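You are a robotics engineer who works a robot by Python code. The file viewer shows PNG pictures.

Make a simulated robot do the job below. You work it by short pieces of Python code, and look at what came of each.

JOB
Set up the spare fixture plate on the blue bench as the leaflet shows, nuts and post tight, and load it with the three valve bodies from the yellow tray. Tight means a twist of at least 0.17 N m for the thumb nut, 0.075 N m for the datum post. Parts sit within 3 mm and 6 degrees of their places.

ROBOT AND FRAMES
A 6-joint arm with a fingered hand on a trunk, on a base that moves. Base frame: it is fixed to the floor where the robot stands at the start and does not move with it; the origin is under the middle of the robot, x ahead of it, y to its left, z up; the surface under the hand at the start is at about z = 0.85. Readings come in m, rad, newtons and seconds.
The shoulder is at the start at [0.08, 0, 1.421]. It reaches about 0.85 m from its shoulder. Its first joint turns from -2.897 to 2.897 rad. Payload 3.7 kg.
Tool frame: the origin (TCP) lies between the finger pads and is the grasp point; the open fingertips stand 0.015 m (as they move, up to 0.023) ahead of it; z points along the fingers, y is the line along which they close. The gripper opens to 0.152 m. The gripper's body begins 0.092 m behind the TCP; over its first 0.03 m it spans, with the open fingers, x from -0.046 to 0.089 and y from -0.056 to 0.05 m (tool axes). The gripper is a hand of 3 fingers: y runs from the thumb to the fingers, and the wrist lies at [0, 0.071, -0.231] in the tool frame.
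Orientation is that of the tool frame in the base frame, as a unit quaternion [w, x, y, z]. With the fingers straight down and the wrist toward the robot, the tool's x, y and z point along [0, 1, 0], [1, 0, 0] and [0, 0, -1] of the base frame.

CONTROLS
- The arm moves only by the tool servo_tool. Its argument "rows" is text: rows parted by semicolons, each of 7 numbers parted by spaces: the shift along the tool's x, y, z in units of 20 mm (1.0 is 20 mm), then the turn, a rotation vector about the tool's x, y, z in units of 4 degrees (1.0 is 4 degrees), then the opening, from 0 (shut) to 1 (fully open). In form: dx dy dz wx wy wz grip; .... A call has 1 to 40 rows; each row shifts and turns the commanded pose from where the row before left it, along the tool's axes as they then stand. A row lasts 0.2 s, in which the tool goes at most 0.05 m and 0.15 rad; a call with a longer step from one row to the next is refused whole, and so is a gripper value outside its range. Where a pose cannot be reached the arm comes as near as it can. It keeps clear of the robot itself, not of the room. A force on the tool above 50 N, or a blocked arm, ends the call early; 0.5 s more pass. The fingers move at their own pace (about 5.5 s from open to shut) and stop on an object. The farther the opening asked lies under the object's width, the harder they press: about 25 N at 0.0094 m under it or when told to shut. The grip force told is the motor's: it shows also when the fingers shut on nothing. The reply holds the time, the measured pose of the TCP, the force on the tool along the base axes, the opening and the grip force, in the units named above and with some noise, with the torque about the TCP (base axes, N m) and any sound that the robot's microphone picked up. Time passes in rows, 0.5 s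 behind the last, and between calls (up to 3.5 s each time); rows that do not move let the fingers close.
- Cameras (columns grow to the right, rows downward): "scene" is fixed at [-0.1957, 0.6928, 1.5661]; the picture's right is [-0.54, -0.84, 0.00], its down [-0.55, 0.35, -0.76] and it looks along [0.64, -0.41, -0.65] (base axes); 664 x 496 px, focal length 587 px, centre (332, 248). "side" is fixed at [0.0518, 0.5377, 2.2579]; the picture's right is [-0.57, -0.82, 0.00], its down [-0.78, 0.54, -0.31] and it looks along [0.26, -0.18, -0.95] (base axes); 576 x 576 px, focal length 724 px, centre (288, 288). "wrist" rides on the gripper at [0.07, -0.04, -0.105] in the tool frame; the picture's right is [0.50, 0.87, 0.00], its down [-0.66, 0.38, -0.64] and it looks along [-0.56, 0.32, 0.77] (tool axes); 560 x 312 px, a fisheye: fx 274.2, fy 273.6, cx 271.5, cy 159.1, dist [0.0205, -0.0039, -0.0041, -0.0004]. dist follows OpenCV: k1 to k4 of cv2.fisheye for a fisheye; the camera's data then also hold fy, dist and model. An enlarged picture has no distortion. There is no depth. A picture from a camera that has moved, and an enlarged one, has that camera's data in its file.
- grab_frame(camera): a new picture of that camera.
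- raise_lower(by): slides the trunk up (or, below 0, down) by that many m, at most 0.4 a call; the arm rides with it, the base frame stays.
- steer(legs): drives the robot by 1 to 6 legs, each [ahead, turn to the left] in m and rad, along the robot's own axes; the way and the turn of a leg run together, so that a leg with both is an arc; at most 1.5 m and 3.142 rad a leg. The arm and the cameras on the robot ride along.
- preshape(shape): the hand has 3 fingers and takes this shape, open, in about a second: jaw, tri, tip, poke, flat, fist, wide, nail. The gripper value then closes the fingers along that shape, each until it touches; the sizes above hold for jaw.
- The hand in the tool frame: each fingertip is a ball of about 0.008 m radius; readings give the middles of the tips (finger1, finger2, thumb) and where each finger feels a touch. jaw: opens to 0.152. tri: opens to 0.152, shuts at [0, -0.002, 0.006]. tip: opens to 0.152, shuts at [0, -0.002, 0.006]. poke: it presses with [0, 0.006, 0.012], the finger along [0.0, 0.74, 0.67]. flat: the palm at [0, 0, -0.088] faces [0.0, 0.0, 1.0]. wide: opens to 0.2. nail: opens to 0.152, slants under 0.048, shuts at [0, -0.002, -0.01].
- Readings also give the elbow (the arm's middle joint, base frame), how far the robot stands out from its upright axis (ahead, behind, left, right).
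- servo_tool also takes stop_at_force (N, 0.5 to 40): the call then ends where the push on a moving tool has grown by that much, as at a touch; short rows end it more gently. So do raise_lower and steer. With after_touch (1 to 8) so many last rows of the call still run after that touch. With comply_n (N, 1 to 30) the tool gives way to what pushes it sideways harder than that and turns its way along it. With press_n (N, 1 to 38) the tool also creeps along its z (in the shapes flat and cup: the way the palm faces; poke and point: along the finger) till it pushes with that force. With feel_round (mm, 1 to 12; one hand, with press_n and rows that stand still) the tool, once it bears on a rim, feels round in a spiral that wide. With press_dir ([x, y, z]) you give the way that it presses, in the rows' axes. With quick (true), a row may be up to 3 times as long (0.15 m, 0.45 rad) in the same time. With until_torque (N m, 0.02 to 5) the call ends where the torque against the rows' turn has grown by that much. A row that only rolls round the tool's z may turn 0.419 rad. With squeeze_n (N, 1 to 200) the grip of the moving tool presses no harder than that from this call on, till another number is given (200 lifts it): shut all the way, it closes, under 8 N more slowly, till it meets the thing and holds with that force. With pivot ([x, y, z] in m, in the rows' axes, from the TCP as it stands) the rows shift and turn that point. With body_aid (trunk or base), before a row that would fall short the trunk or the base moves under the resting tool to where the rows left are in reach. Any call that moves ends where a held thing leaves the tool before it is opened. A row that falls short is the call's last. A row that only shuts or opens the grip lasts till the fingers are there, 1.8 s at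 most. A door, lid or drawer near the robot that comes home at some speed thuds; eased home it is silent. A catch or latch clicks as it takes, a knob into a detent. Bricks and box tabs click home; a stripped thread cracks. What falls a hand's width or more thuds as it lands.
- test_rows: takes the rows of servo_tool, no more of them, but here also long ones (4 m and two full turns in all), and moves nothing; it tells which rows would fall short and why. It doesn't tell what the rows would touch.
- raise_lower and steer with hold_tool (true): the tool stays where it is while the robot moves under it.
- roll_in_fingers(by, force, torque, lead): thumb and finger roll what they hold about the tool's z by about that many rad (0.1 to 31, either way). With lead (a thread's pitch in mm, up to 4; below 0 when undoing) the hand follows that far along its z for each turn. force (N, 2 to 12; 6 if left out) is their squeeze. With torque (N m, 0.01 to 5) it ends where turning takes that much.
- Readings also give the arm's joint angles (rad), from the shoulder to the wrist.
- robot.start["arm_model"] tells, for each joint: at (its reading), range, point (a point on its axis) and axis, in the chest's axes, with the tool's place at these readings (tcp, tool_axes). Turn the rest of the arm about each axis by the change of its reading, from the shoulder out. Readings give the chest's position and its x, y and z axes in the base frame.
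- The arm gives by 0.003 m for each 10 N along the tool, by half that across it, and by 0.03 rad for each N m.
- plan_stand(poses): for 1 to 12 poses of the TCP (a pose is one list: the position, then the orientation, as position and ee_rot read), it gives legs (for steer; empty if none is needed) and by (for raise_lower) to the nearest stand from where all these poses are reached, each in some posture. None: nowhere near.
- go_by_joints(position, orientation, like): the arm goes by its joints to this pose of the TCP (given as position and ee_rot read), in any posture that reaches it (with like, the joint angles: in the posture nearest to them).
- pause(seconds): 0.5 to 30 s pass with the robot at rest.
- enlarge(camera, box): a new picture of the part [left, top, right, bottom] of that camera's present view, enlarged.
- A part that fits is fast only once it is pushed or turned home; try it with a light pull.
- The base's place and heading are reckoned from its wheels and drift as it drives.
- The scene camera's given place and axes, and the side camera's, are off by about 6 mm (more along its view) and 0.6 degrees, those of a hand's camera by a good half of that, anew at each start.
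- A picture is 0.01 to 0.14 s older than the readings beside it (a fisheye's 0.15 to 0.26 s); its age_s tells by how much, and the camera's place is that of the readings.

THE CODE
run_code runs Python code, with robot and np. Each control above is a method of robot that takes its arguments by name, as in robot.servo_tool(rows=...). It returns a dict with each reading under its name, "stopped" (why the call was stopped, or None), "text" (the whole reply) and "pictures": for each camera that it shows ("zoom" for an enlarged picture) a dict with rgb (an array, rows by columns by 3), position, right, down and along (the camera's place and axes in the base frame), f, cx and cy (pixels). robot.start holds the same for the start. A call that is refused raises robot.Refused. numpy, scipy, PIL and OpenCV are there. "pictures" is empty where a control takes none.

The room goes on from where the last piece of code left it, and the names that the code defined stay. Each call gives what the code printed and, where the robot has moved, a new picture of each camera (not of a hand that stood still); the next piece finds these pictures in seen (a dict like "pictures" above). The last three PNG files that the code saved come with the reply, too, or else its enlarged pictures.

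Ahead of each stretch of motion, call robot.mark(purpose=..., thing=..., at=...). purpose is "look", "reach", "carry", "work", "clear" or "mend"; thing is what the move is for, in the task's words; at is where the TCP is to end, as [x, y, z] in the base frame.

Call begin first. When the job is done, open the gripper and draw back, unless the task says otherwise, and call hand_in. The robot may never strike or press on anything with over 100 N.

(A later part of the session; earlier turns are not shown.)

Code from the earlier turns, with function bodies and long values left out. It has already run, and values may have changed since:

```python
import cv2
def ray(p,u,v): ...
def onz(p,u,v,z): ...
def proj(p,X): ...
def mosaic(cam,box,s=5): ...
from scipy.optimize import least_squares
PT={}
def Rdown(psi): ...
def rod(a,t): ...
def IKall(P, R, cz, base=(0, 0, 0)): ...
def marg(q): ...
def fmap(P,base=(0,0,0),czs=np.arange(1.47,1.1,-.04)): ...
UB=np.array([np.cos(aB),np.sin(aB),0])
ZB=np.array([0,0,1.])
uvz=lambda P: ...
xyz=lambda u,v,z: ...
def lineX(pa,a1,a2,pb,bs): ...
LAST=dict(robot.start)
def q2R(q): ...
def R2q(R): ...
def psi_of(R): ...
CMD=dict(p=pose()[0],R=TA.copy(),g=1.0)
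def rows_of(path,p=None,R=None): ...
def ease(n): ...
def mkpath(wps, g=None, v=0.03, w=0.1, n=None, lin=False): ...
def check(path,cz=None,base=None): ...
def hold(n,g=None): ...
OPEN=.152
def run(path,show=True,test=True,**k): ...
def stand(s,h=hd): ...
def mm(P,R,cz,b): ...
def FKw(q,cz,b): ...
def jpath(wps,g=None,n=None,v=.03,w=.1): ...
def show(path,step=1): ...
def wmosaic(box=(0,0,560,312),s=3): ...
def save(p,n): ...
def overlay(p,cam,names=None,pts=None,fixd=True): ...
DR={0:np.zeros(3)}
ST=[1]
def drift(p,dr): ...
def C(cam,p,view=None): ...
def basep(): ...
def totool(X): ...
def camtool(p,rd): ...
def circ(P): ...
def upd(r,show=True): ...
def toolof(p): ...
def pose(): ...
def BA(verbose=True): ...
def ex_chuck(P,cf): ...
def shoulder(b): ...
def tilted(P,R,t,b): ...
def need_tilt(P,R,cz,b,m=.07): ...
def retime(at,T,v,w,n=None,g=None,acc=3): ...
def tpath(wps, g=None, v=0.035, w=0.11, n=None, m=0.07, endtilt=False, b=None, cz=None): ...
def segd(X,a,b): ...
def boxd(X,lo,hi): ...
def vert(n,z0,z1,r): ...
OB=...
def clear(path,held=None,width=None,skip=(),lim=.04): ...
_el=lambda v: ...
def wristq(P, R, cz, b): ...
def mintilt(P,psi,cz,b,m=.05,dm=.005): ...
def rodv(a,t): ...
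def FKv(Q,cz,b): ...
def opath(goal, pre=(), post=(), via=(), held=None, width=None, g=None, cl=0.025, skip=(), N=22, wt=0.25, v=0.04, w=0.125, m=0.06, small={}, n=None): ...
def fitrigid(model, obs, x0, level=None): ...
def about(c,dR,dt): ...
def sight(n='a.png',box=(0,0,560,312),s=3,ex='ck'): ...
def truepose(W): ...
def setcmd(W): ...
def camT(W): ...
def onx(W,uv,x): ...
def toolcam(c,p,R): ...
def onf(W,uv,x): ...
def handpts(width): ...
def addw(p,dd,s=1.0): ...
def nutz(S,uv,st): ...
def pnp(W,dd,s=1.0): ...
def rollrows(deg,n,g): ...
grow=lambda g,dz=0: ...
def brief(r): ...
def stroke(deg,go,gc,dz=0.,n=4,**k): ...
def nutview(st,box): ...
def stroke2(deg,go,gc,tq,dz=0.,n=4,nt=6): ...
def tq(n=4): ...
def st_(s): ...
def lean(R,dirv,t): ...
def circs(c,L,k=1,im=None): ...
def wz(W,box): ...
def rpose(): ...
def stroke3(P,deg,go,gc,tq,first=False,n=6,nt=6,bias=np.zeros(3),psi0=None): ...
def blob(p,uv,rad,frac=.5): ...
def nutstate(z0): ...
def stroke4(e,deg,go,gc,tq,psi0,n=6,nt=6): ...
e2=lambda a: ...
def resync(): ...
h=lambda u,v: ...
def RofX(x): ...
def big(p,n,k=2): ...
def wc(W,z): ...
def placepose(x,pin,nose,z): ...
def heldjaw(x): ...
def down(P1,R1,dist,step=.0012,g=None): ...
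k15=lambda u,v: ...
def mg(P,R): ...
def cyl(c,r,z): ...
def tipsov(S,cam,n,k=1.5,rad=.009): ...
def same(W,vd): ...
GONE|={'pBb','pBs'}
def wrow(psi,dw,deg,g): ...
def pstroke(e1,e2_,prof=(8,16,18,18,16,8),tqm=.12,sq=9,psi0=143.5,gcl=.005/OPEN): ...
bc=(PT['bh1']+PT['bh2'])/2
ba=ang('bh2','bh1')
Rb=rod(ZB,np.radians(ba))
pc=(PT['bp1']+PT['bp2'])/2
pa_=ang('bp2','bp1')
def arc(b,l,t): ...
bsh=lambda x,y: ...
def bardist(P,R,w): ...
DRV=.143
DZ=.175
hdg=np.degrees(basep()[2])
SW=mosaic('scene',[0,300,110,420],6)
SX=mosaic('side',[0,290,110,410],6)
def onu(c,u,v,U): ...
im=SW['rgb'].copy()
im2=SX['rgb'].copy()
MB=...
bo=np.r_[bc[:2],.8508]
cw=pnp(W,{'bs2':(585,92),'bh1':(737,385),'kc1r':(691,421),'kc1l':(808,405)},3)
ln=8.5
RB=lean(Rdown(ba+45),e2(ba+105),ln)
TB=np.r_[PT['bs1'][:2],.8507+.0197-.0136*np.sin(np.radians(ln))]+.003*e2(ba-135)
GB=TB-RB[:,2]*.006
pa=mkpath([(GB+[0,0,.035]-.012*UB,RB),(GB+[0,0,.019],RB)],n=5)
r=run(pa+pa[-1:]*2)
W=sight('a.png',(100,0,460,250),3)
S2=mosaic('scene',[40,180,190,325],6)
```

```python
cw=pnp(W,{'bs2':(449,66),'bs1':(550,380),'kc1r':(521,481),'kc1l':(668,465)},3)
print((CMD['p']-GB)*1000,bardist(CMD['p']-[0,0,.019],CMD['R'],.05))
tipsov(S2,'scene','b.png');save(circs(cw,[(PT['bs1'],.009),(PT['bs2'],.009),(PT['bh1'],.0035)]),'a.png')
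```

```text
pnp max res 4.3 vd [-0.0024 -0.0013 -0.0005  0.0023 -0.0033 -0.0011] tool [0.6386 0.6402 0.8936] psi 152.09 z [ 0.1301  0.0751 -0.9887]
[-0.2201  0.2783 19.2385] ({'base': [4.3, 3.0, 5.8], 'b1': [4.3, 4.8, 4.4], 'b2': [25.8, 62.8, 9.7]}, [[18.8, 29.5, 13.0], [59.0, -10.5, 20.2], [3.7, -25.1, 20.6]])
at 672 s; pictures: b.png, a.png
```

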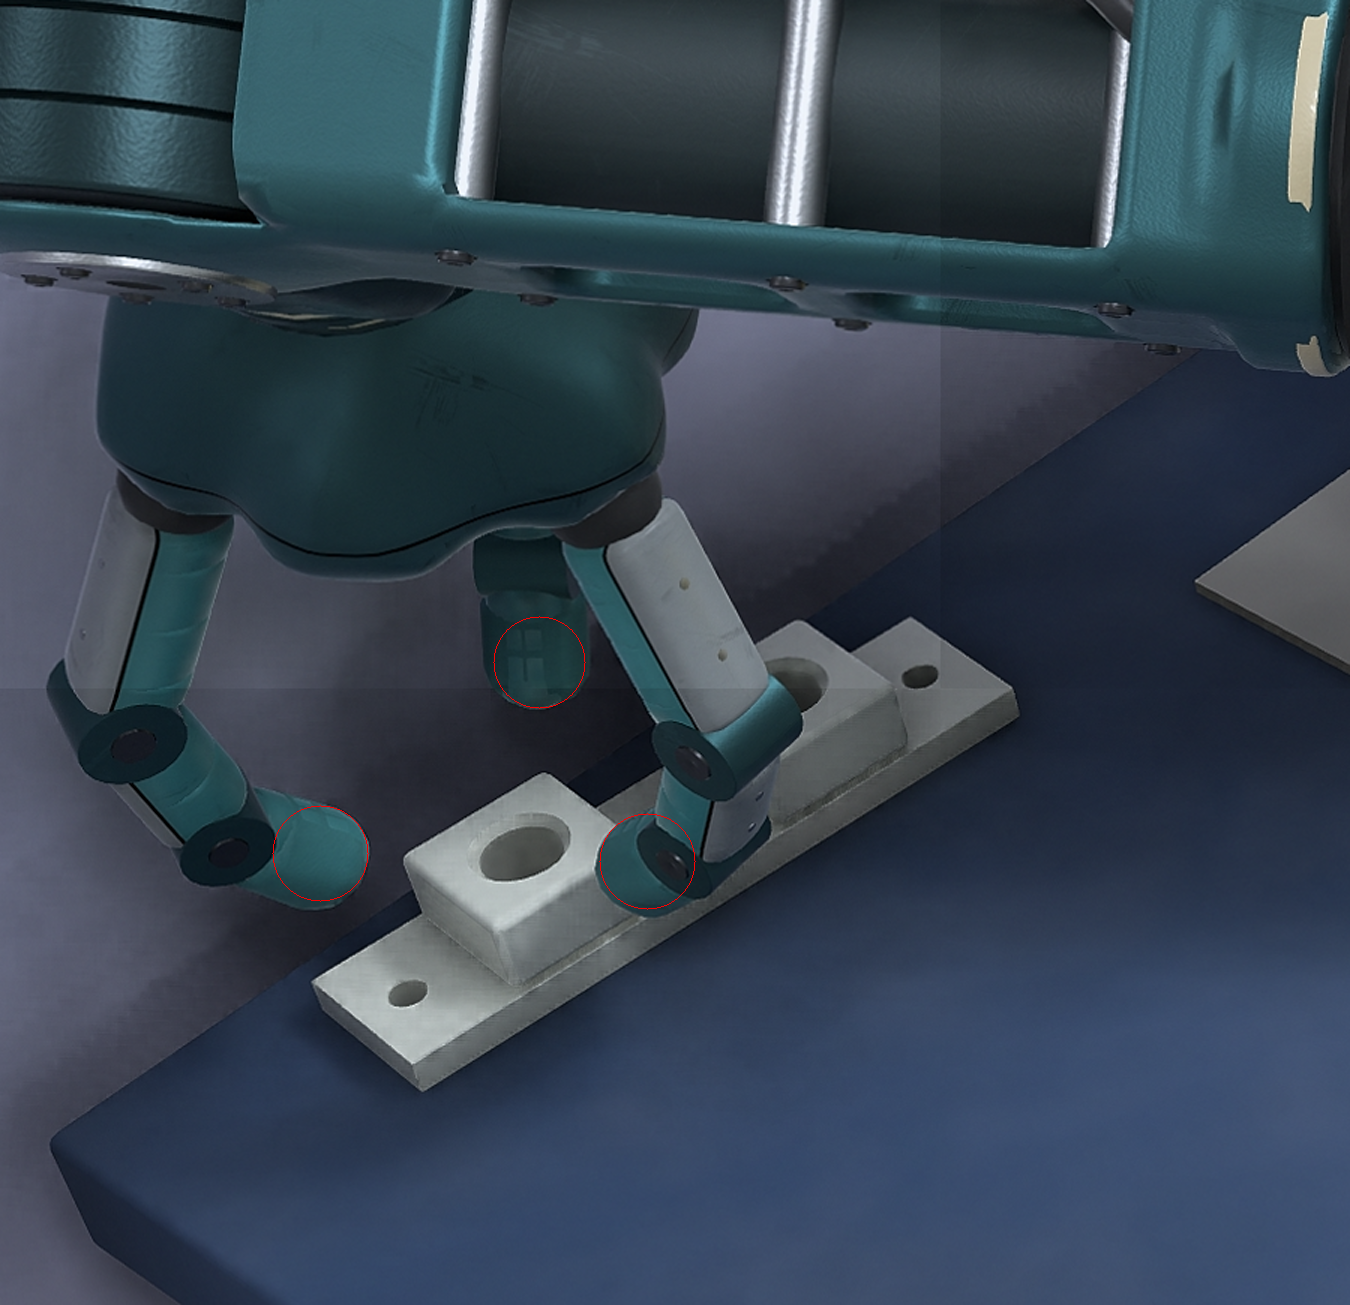

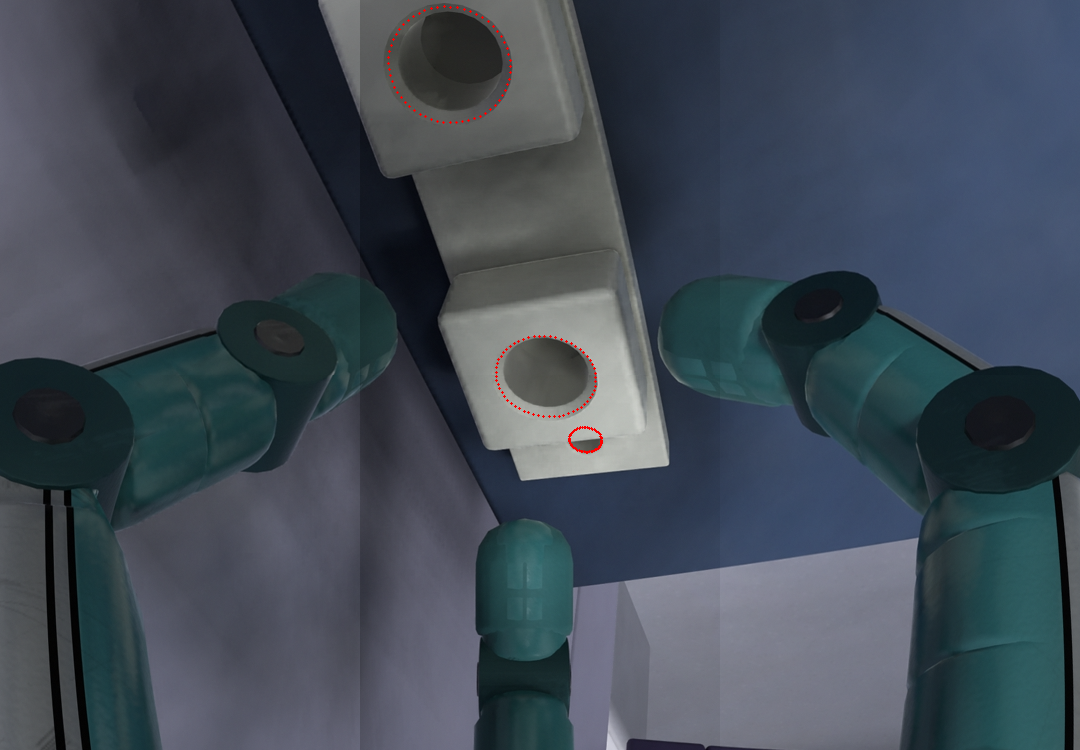

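```python
pa=mkpath([(CMD['p']-[0,0,.0197],CMD['R'])],n=4)
r=run(pa,show=False,stop_at_force=5);brief(r)
if not r['stopped']:
    r=run(hold(3,.031/OPEN),squeeze_n=13)
W=sight('a.png',(100,0,460,250),3)
S2=mosaic('scene',[40,180,190,325],6);big(S2,'b.png',1.5)
```

```text
pose err mm [-1.85  0.44 -1.93] deg [0.1  0.11 0.12]
t 673.3 pos [0.6326, 0.6438, 0.8727] psi 152.5 F [0.1, -0.6, -0.5] T [0.01, 0.03, 0.0] w 0.0491 0.0 None []
t: 675.0
position: [0.6331, 0.6441, 0.8738]
wrist_force: [-0.1, -0.1, 1.4]
mean force: [-0.08, 0.04, 0.48]
torque: [0.0, 0.01, 0.02]
grip_width: 0.0299
grip_force: 0.1
shape: tip
fingertips: [[0.0214, 0.012, 0.0074], [-0.0205, 0.0114, 0.0059], [0.0001, -0.0228, 0.005]]
touch: [[0.0169, 0.0084, 0.0113], [-0.014, 0.0081, 0.0056], -]
joint angles: [-0.419, 0.916, 0.0, 0.695, -0.77, -1.461, -1.557]
joints allow a turn about the tool's z of: [0.175, -1.222]
trunk travel left (down, up): [-0.661, 0.179]
pose err mm [-1.69  0.15  0.04] deg [0.22 0.19 0.19]
at 675 s; pictures: scene, wrist, side, a.png, b.png
```

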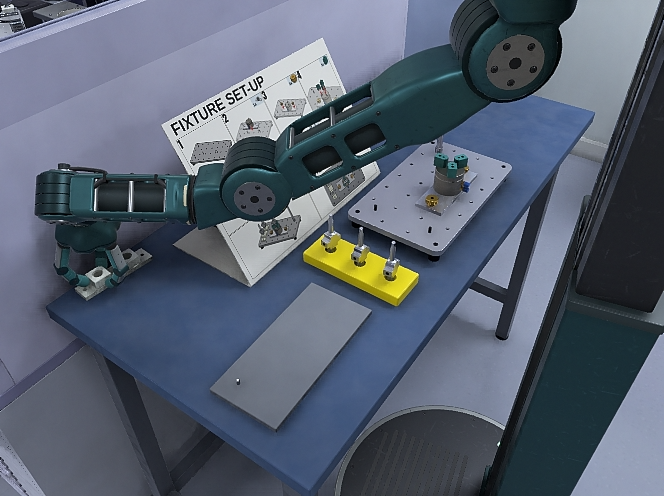

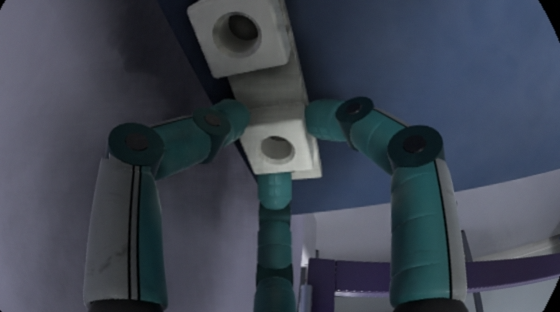

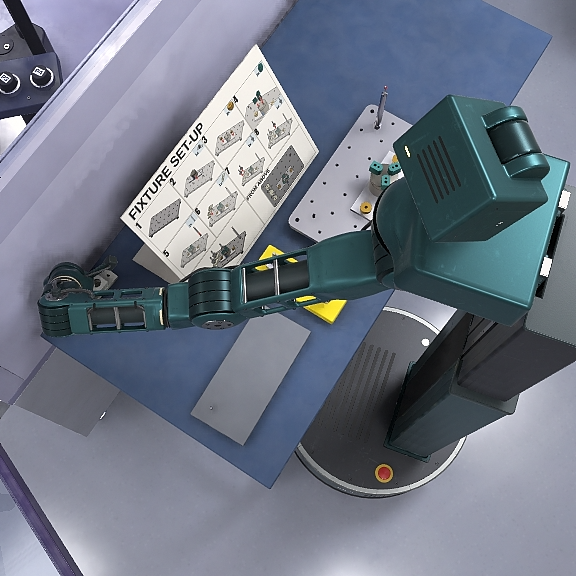

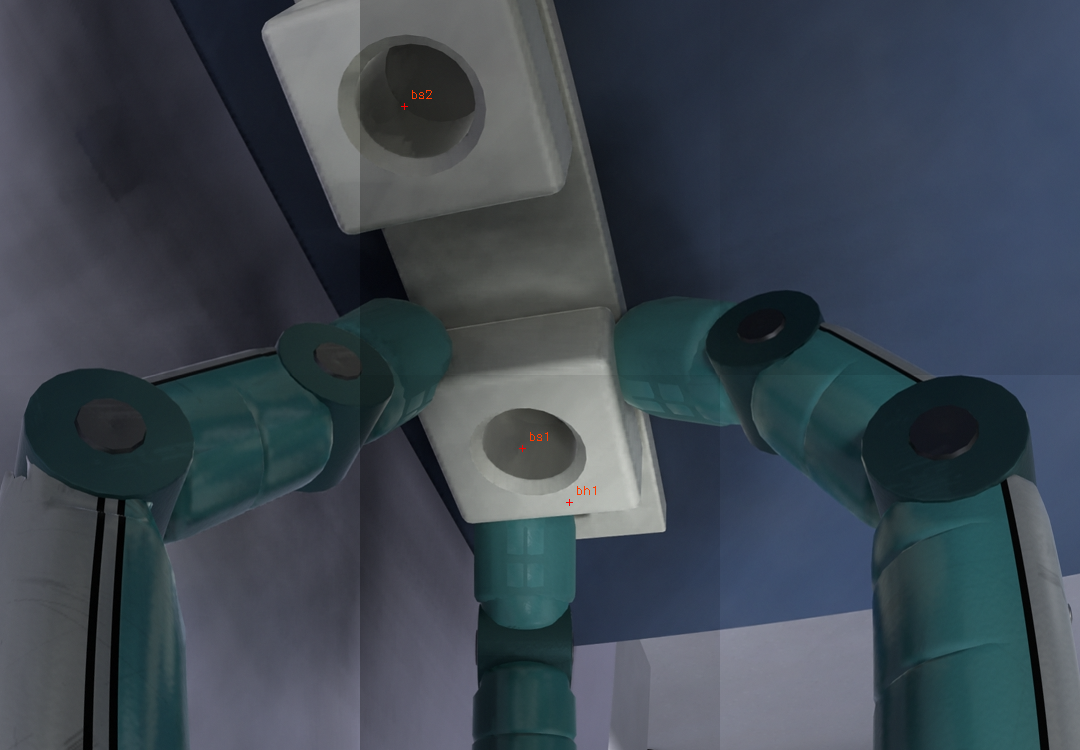

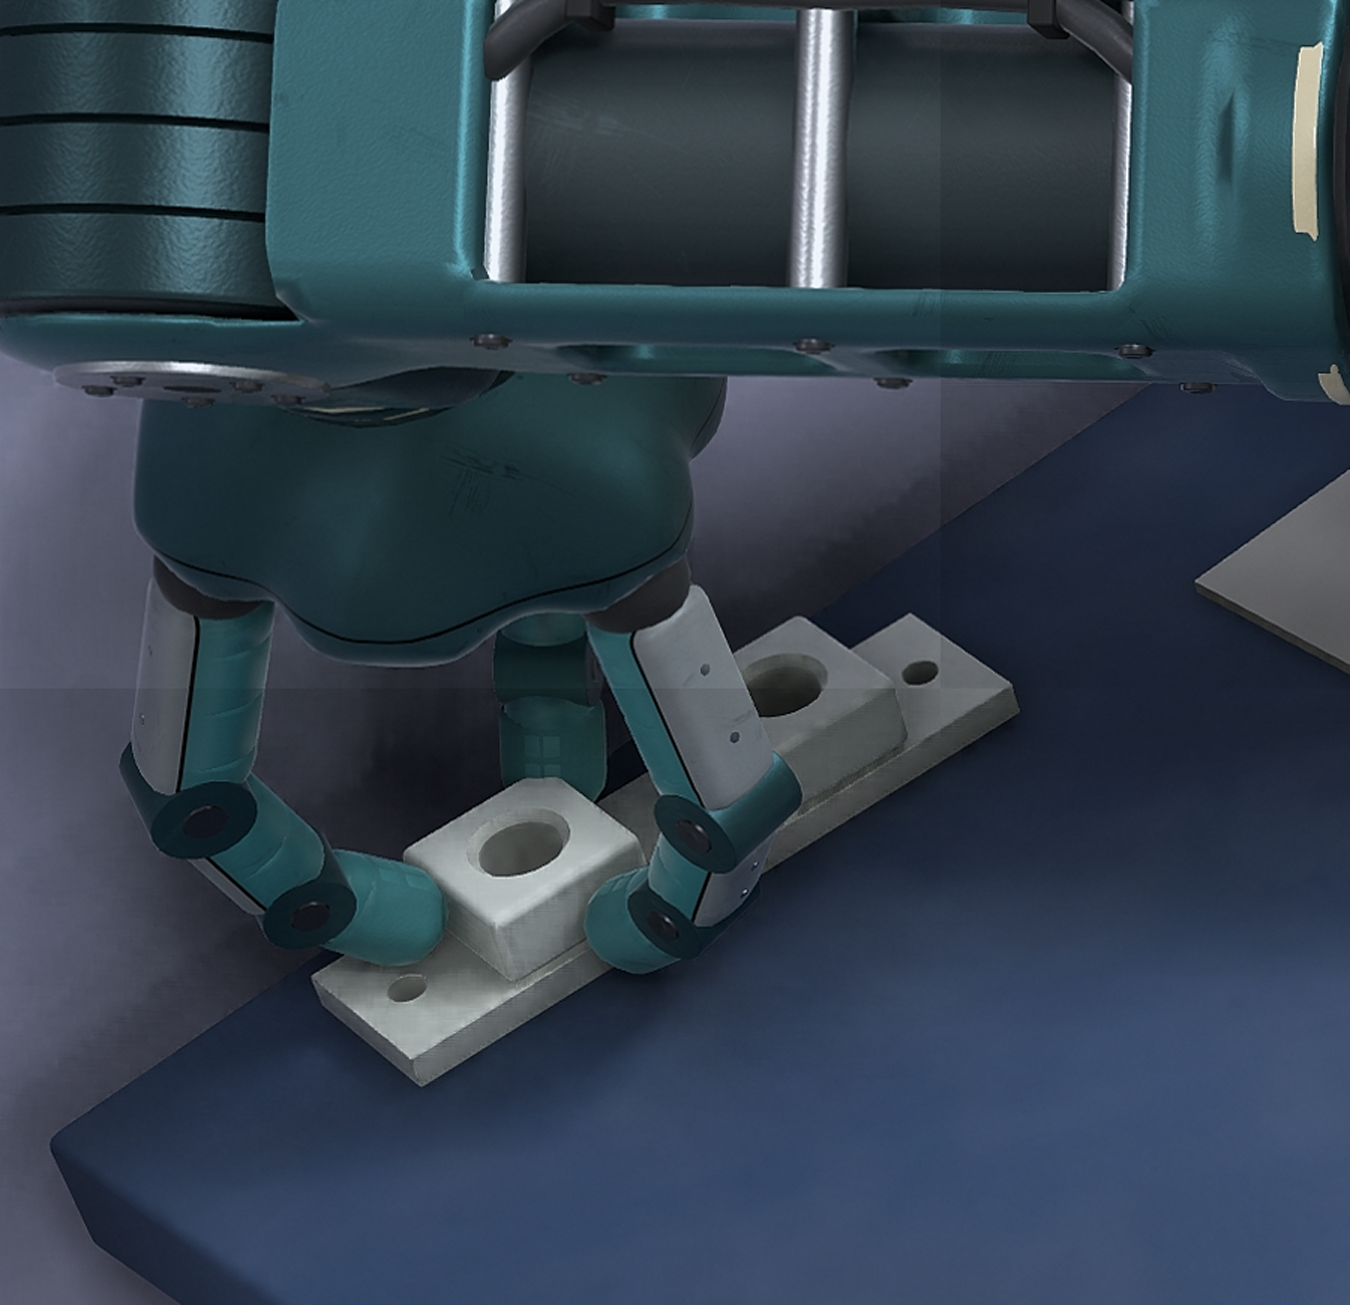

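```python
cs=C('scene',S2)
obs=[(cs,n,k15(*uv)) for n,uv in dict(h1=(406,988),h2=(920,672),s1=(518,842),c1r=(310,976),c1l=(411,1058),c2r=(910,613),c2l=(1012,684)).items()]
obs0=[(cs,n,k15(*uv)) for n,uv in dict(h1=(407,993),h2=(920,676),s1=(519,847),c1r=(311,981),c1l=(413,1063),c2r=(910,617),c2l=(1012,687)).items()]
def flat(obs):
    so=least_squares(lambda y:np.concatenate([proj(c,np.r_[y[:2],.8508]+rod(ZB,y[2])@MB[n])-uv for c,n,uv in obs]),np.r_[bo[:2],np.radians(ba)],x_scale=.001);return so.x
y=flat(obs)-flat(obs0)+np.r_[bo[:2],np.radians(ba)];print((y[:2]-bo[:2])*1000,np.degrees(y[2])-ba)
bo=np.r_[y[:2],.8508];bc=bo.copy();ba=np.degrees(y[2]);Rb=rod(ZB,y[2])
for k in('c1l','c1r','s1','s2','h1'):PT['k2'+k]=bo+Rb@MB[k]
DR[5]=DR[5]+[.0022,-.0008,0]
cw=pnp(W,{'k2s2':(412,108),'k2s1':(531,453),'k2c1l':(665,531)},3)
for t in LAST['touch']:
    if isinstance(t,(list,tuple)):
        X=Rb.T@(CMD['p']+CMD['R']@np.array(t)-bo)-[.029,0,0];print('touch',(X*1000).round(1),np.hypot(*X[:2]))
for t in LAST['fingertips']:
    X=Rb.T@(CMD['p']+CMD['R']@np.array(t)-bo)-[.029,0,0];print('tip',(X*1000).round(1),np.hypot(*X[:2]))
print(LAST['touch'])
for psi_,ln in[(ba+45,3),(ba+45,4.5),(ba+40,3)]:
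    R=lean(Rdown(psi_),e2(ba+95),ln);T=np.r_[PT['k2s1'][:2],.8508+.0192];G=T-R[:,2]*.006
    print(bardist(G,R,.029)[1]);clear([(G,R,0)],width=.038,skip=('table',))
```

```text
[ 1.2802 -0.2491] -0.22436696589628013
pnp max res 2.3 vd [-0.0001  0.      0.0005 -0.0004 -0.0008  0.0011] tool [0.6394 0.64   0.8736] psi 152.20 z [ 0.1264  0.0798 -0.9888]
touch [-7.5 15.5  8.9] 0.017200284611682305
touch [13.9 -5.4 18.5] 0.01494491608046236
tip [-8.3 21.7 11.9] 0.023237670165263822
tip [20.9 -7.6 18.8] 0.022227142662485905
tip [-17.9 -17.2  19.6] 0.02483366051473923
[[0.0169, 0.0084, 0.0113], [-0.014, 0.0081, 0.0056], None]
[[23.2, 21.7, 18.1], [50.7, -5.8, 19.7], [13.1, -15.9, 20.1]]
clearance {'wall': (0.004, 0, 31)}
[[23.2, 21.7, 17.6], [50.7, -5.8, 19.9], [13.1, -15.9, 20.4]]
clearance {'wall': (0.005, 0, 31)}
[[25.1, 22.1, 18.1], [50.1, -7.7, 19.8], [11.8, -14.4, 20.0]]
clearance {'wall': (0.008, 0, 36)}
at 675 s; pictures: none, as the robot has not moved
```

```python
RB=lean(Rdown(ba+42),e2(ba+95),4);TB=np.r_[PT['k2s1'][:2],.8508+.0188];GB=TB-RB[:,2]*.006
pa=mkpath([(GB,RB)],g=.036/OPEN,n=3);clear(pa,width=.036)
robot.mark(purpose='mend',thing='nest bar',at=GB.tolist())
r=run(pa+[(GB,RB,.036/OPEN)]+[(GB,RB,.021/OPEN)]*3,squeeze_n=14)
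W=sight('a.png',(100,0,460,250),3)
S2=mosaic('scene',[40,180,190,325],6);big(S2,'b.png',1.5)
```

```text
clearance {'wall': (0.008, 2, 31), 'table': (-0.0, 0, 0)}
t: 677.4
position: [0.633, 0.6435, 0.8755]
wrist_force: [-1.0, 0.2, -0.7]
mean force: [0.01, -0.07, -0.05]
torque: [0.01, -0.04, 0.0]
grip_width: 0.0278
grip_force: 9.8
shape: tip
fingertips: [[0.0179, 0.009, 0.006], [-0.0188, 0.0112, 0.0052], [-0.0004, -0.0209, 0.0061]]
touch: [[0.0133, 0.0084, 0.0058], [-0.0144, 0.0078, 0.0058], [0.0, -0.0158, 0.0041]]
joint angles: [-0.412, 1.145, 0.0, 0.216, -0.761, -1.358, -1.403]
joints allow a turn about the tool's z of: [0.0, 0.0]
trunk travel left (down, up): [-0.661, 0.179]
pose err mm [-0.04 -1.22 -2.15] deg [ 0.15 -0.16  0.45]
at 677 s; pictures: scene, wrist, side, a.png, b.png
```

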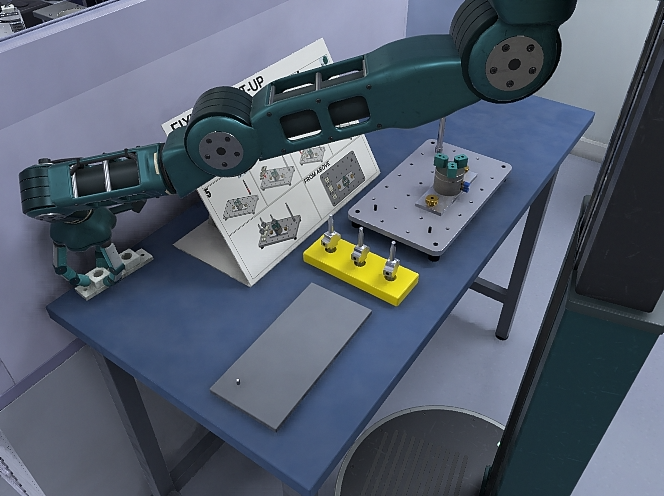

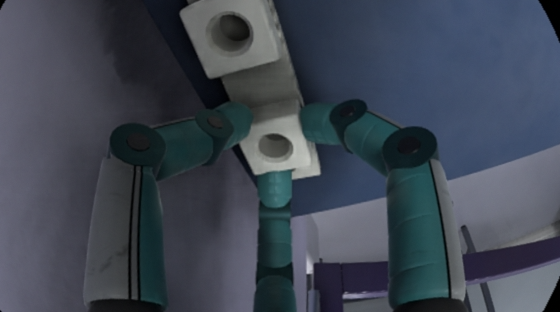

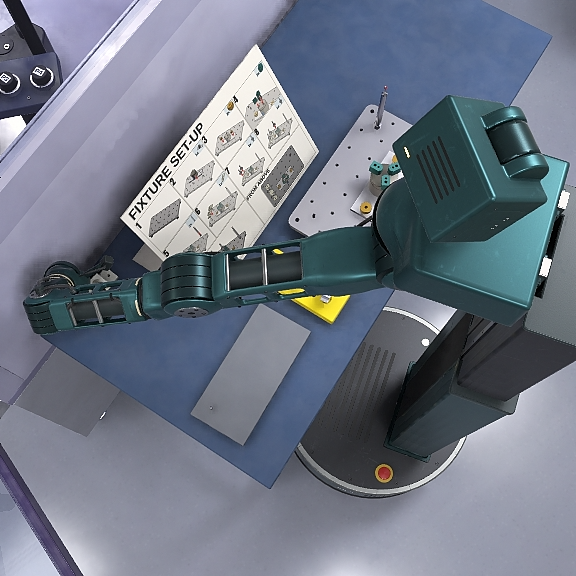

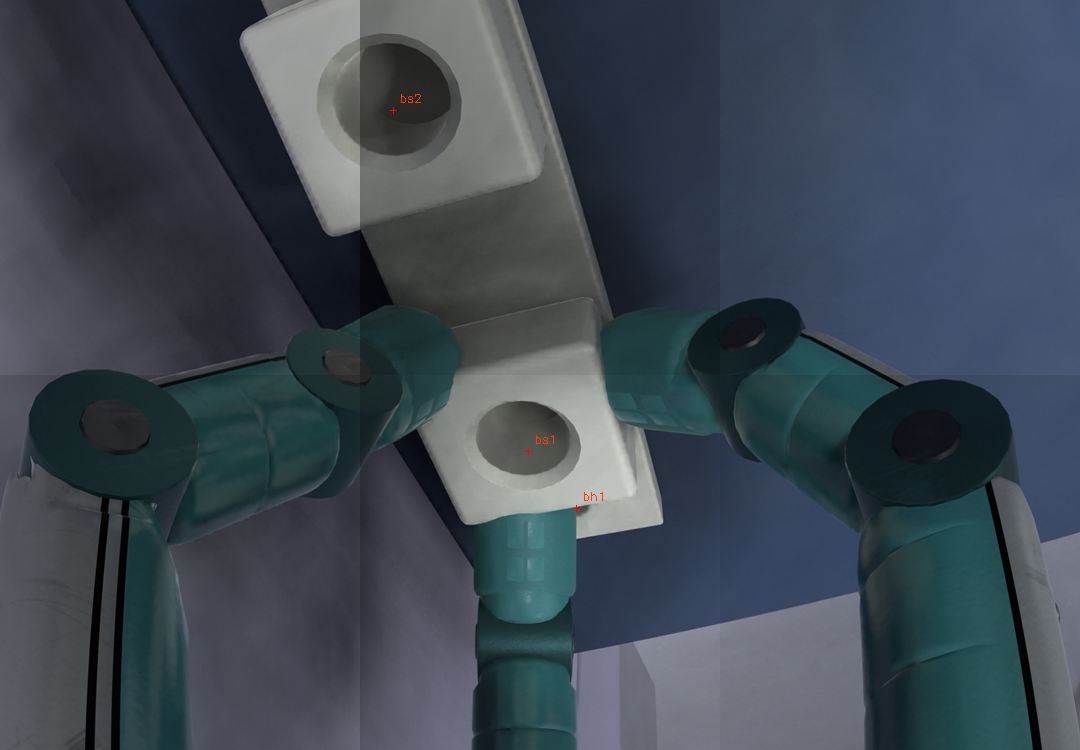

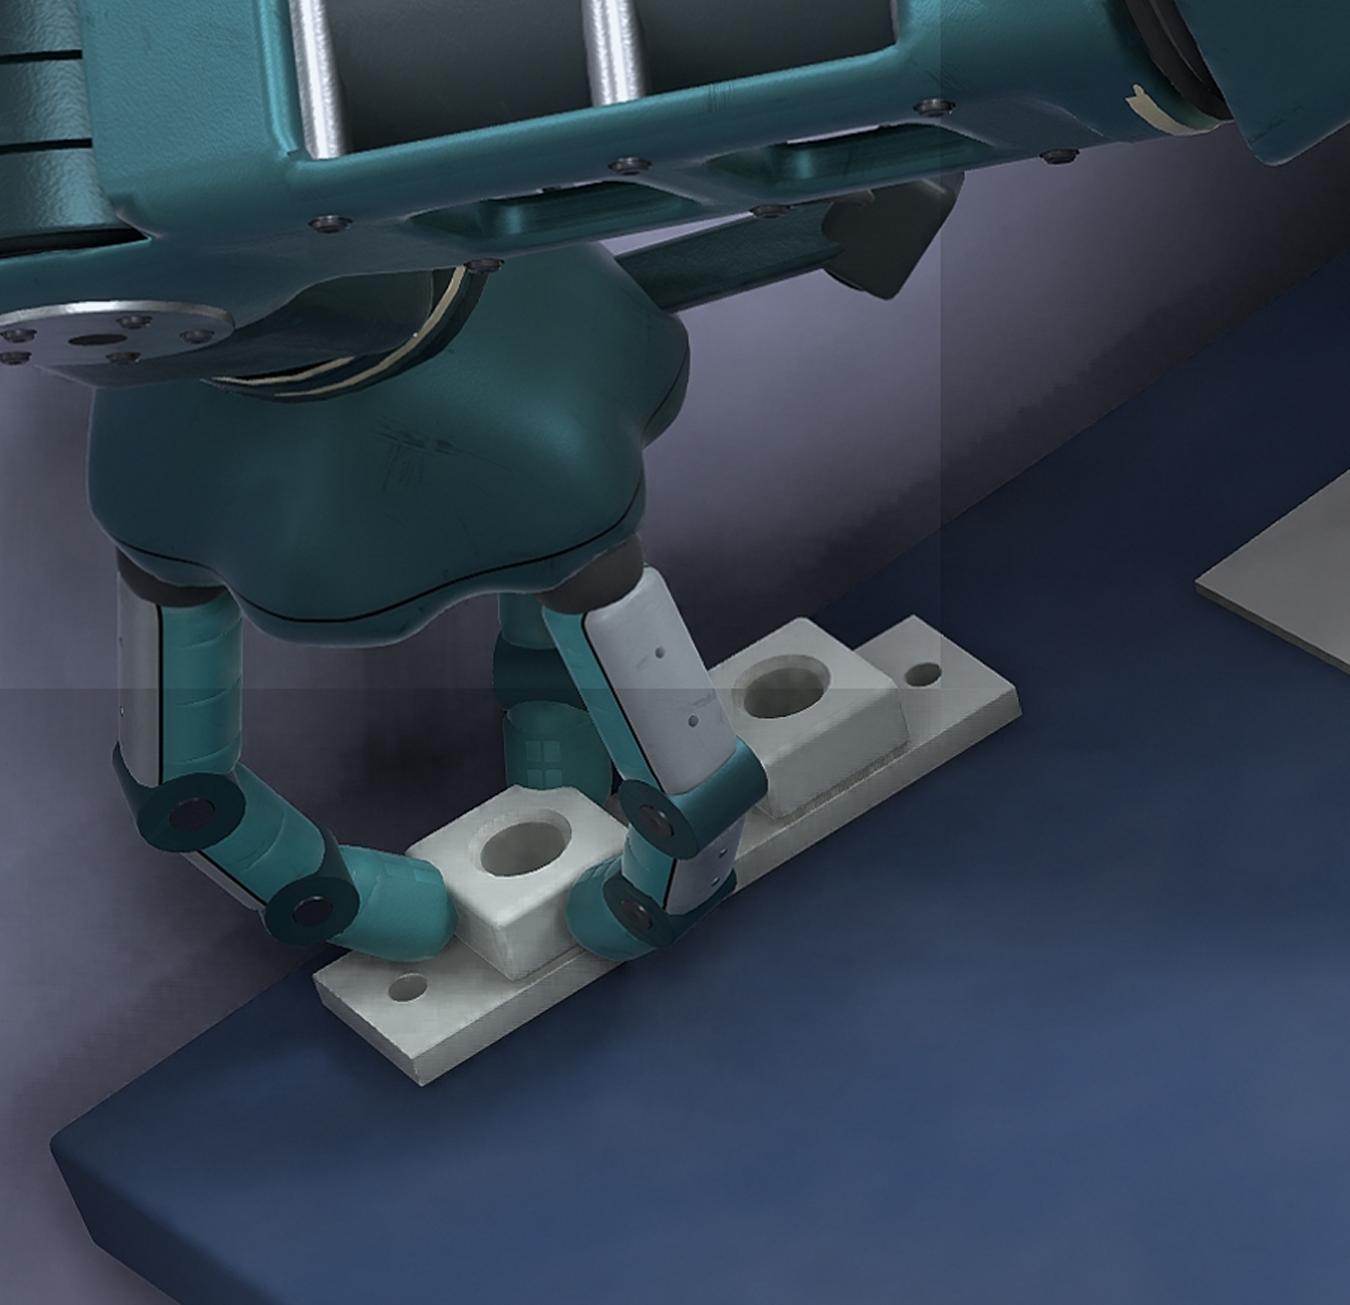

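```python
robot.mark(purpose='carry',thing='nest bar',at=[.494,.135,.908])
g=.016/OPEN;p0=CMD['p'].copy()
pa=[(p0+[0,0,.0003],RB,g),(p0+[0,0,.001],RB,g)]+mkpath([(p0+[0,0,.015]-.002*UB,RB),(xyz(.795,.365,.912),RB)],g=g,n=7)
r=run(pa+pa[-1:]*2)
W=sight('a.png',(100,0,460,250),3)
S2=mosaic('scene',[30,180,180,325],6);big(S2,'b.png',1.5)
```

```text
t: 679.8
position: [0.5906, 0.6433, 0.9135]
wrist_force: [0.7, -0.5, -1.0]
mean force: [-0.01, -0.04, -1.07]
torque: [0.02, 0.02, 0.0]
grip_width: 0.0284
grip_force: 14.2
shape: tip
fingertips: [[0.0179, 0.009, 0.006], [-0.0178, 0.0108, 0.005], [-0.0004, -0.0209, 0.0047]]
touch: [[0.0135, 0.008, 0.0068], [-0.0136, 0.008, 0.0064], [0.0002, -0.0153, 0.0052]]
joint angles: [-0.473, 0.895, 0.0, 0.904, -0.752, -1.717, -1.656]
joints allow a turn about the tool's z of: [0.524, -1.222]
trunk travel left (down, up): [-0.661, 0.179]
pose err mm [-0.07 -1.8  -1.14] deg [ 0.36 -0.27  0.43]
at 680 s; pictures: scene, wrist, side, a.png, b.png
```

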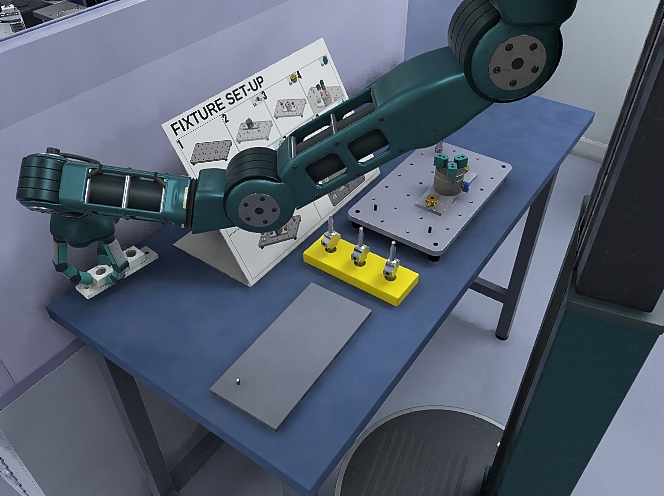

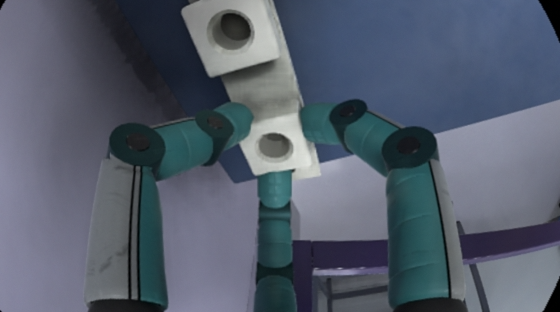

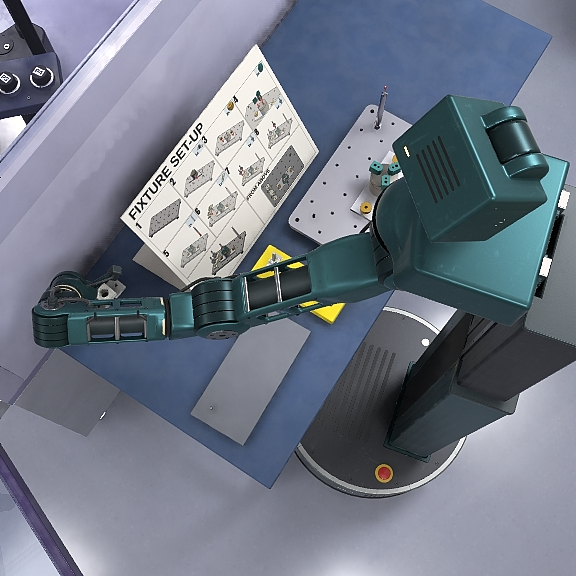

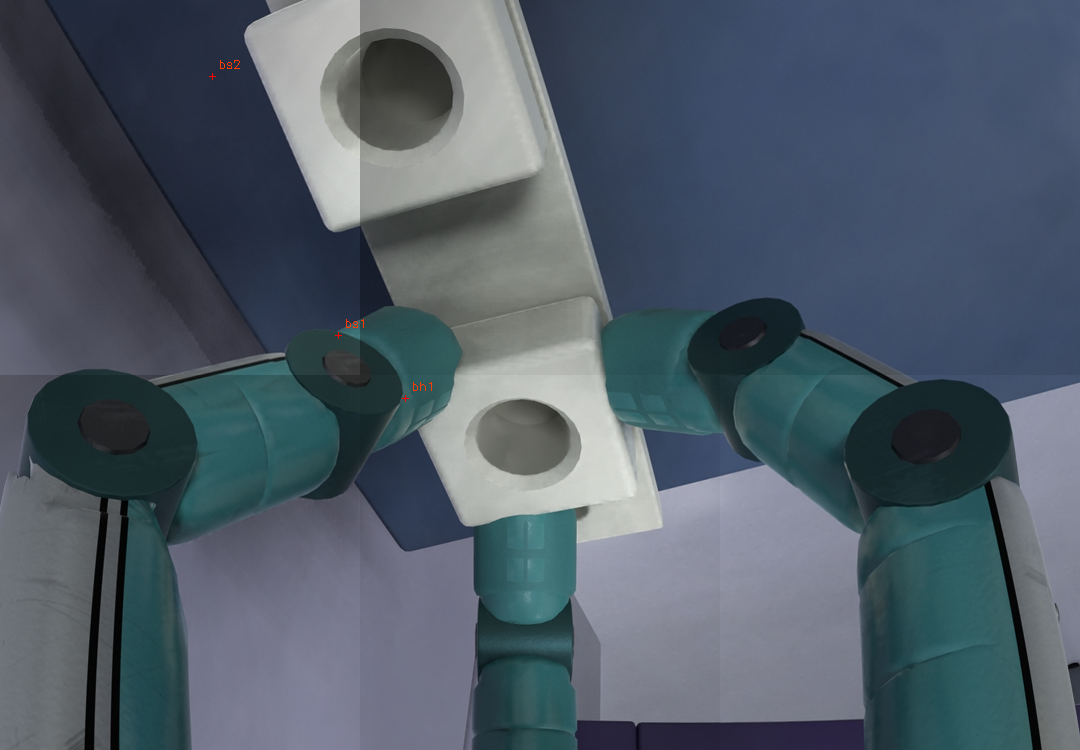

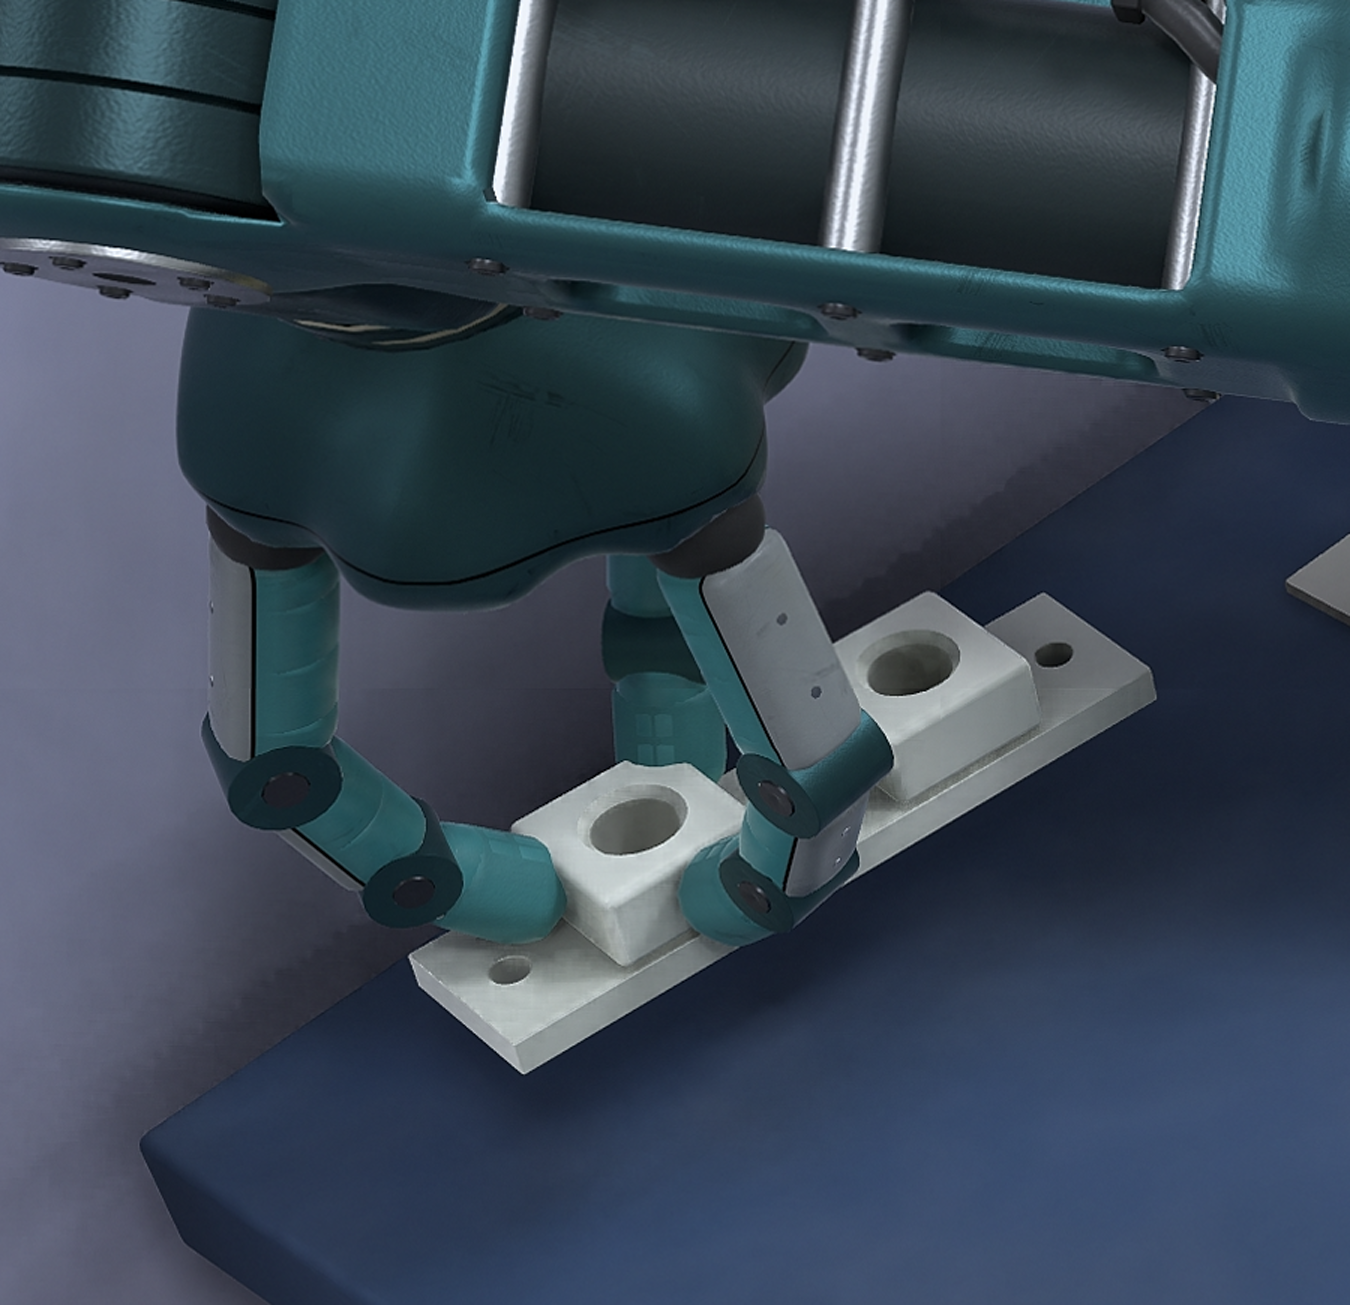

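```python
GONE|={'bs1','bs2','bh1','bh2'}
PT['tcorner']=xyz(.8664,.4377,.85)
cw=same(W,np.zeros(6));cs=C('scene',S2)
ow=[(cw,n,uv) for n,uv in dict(s2=(393,101),s1=(523,446),c1l=(662,526)).items()]
os_=[(cs,n,k15(*uv)) for n,uv in dict(h1=(509,970),h2=(1053,655),s1=(633,820),s2=(908,663),c1r=(408,956),c1l=(515,1046),c2r=(1043,592),c2l=(1152,669),c1l0=(525,1075)).items()]
x,J=fitrigid(MB,ow+os_,np.r_[CMD['p']-.029*e2(ba)-[0,0,.024],0,0,np.radians(ba)]);print(x[:3],CMD['R'].T@(J['s1']-CMD['p']))
RIN=CMD['R'].T@RofX(x);PIN=CMD['R'].T@(x[:3]-CMD['p'])
HB=np.array([[*(PIN+RIN@np.array([a,b_,.006])),.009] for a in(-.061,-.03,0,.03,.061) for b_ in(-.01,.01)]+[[*(PIN+RIN@np.array([-.029,0,.014])),.02]])
def barpose(z):
    R=rod(ZB,np.radians(pa_))@RIN.T;return np.r_[pc[:2],z]-R@PIN,R
print(psi_of(barpose(.8826)[1]))
for s in(.02,0,-.01,-.02,-.03,-.04):print(s,[mm(*barpose(z),1.477,stand(s)) for z in(.8826,.90,.92)],wristq(*barpose(.8826),1.477,stand(s))[0].round(4))
b=basep();print(b,np.hypot(b[0],b[1]))
clear([(CMD['p']+[0,0,.177*f],RB,g) for f in np.linspace(0,1,8)]+[(CMD['p']+[0,0,.177]-.25*f*e2(hdg),RB,g) for f in np.linspace(0,1,12)],HB,lim=.06)
```

```text
fit res [-1.6  1.7 -0.7  1.  -0.8  3.   2.1  0.2  1.  -0.2  1.9  2.3  1.6  2.2
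  0.3 -1.8  0.5  0.5  0.6 -1.5  0.5  0.7  0.8  2.1] tilt [ 2.11 -1.54] yaw 107.05
[0.6063 0.6119 0.8868] [-0.0011  0.0005 -0.0007]
65.05261480333228
0.02 [' 0.09', ' 0.02', '-0.05'] 0.5788
0 [' 0.17', ' 0.08', '-0.00'] 0.5945
-0.01 [' 0.24', ' 0.12', ' 0.03'] 0.6024
-0.02 ['  -  ', ' 0.19', ' 0.07'] 0.6103
-0.03 ['  -  ', '  -  ', ' 0.13'] 0.6183
-0.04 ['  -  ', '  -  ', ' 0.25'] 0.6264
(np.float64(0.19356213287938867), np.float64(0.13445033627428224), np.float64(0.6101411196733395)) 0.235676032317853
clearance {'wall': (0.049, 8, 31), 'table': (0.024, 0, 51), 'leaflet': (0.039, 11, 41)}
at 680 s; pictures: none, as the robot has not moved
```

```python
r=robot.raise_lower(by=.177);upd(r,False);brief(r)
if not r['stopped']:
    r=robot.steer(legs=[[-.235,0]]);upd(r,False);brief(r)
    DR[6]=DR[4].copy();ST[0]=6;upd(robot.pause(seconds=.6));resync();print(uvz(CMD['p']),basep())
W=sight('a.png')
S2=mosaic('scene',[100,120,270,280],6);big(S2,'b.png',1.25)
```

```text
t 682.5 pos [0.5923, 0.6433, 1.0884] psi 149.8 F [-0.1, 0.3, -1.7] T [0.02, 0.01, 0.0] w 0.0288 14.2 None []
t 684.8 pos [0.4006, 0.5114, 1.0893] psi 149.8 F [0.8, -0.8, -0.4] T [0.02, 0.0, 0.0] w 0.0287 13.7 None []
t: 685.4
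position: [0.401, 0.5116, 1.089]
wrist_force: [-0.5, -0.3, -1.1]
mean force: [0.2, -0.22, -0.94]
torque: [0.05, -0.01, 0.03]
grip_width: 0.0288
grip_force: 14.4
shape: tip
fingertips: [[0.0179, 0.009, 0.006], [-0.0181, 0.0107, 0.0051], [-0.0004, -0.0209, 0.0047]]
touch: [[0.0129, 0.0078, 0.0063], [-0.0136, 0.0077, 0.0055], [0.0, -0.0167, 0.0049]]
joint angles: [-0.473, 0.897, 0.0, 0.899, -0.752, -1.717, -1.655]
trunk travel left (down, up): [-0.837, 0.003]
[0.5655 0.318  1.0894] (np.float64(0.0005574738651359158), np.float64(0.00267370900365537), np.float64(0.6100593777411424))
at 685 s; pictures: scene, wrist, side, a.png, b.png
```

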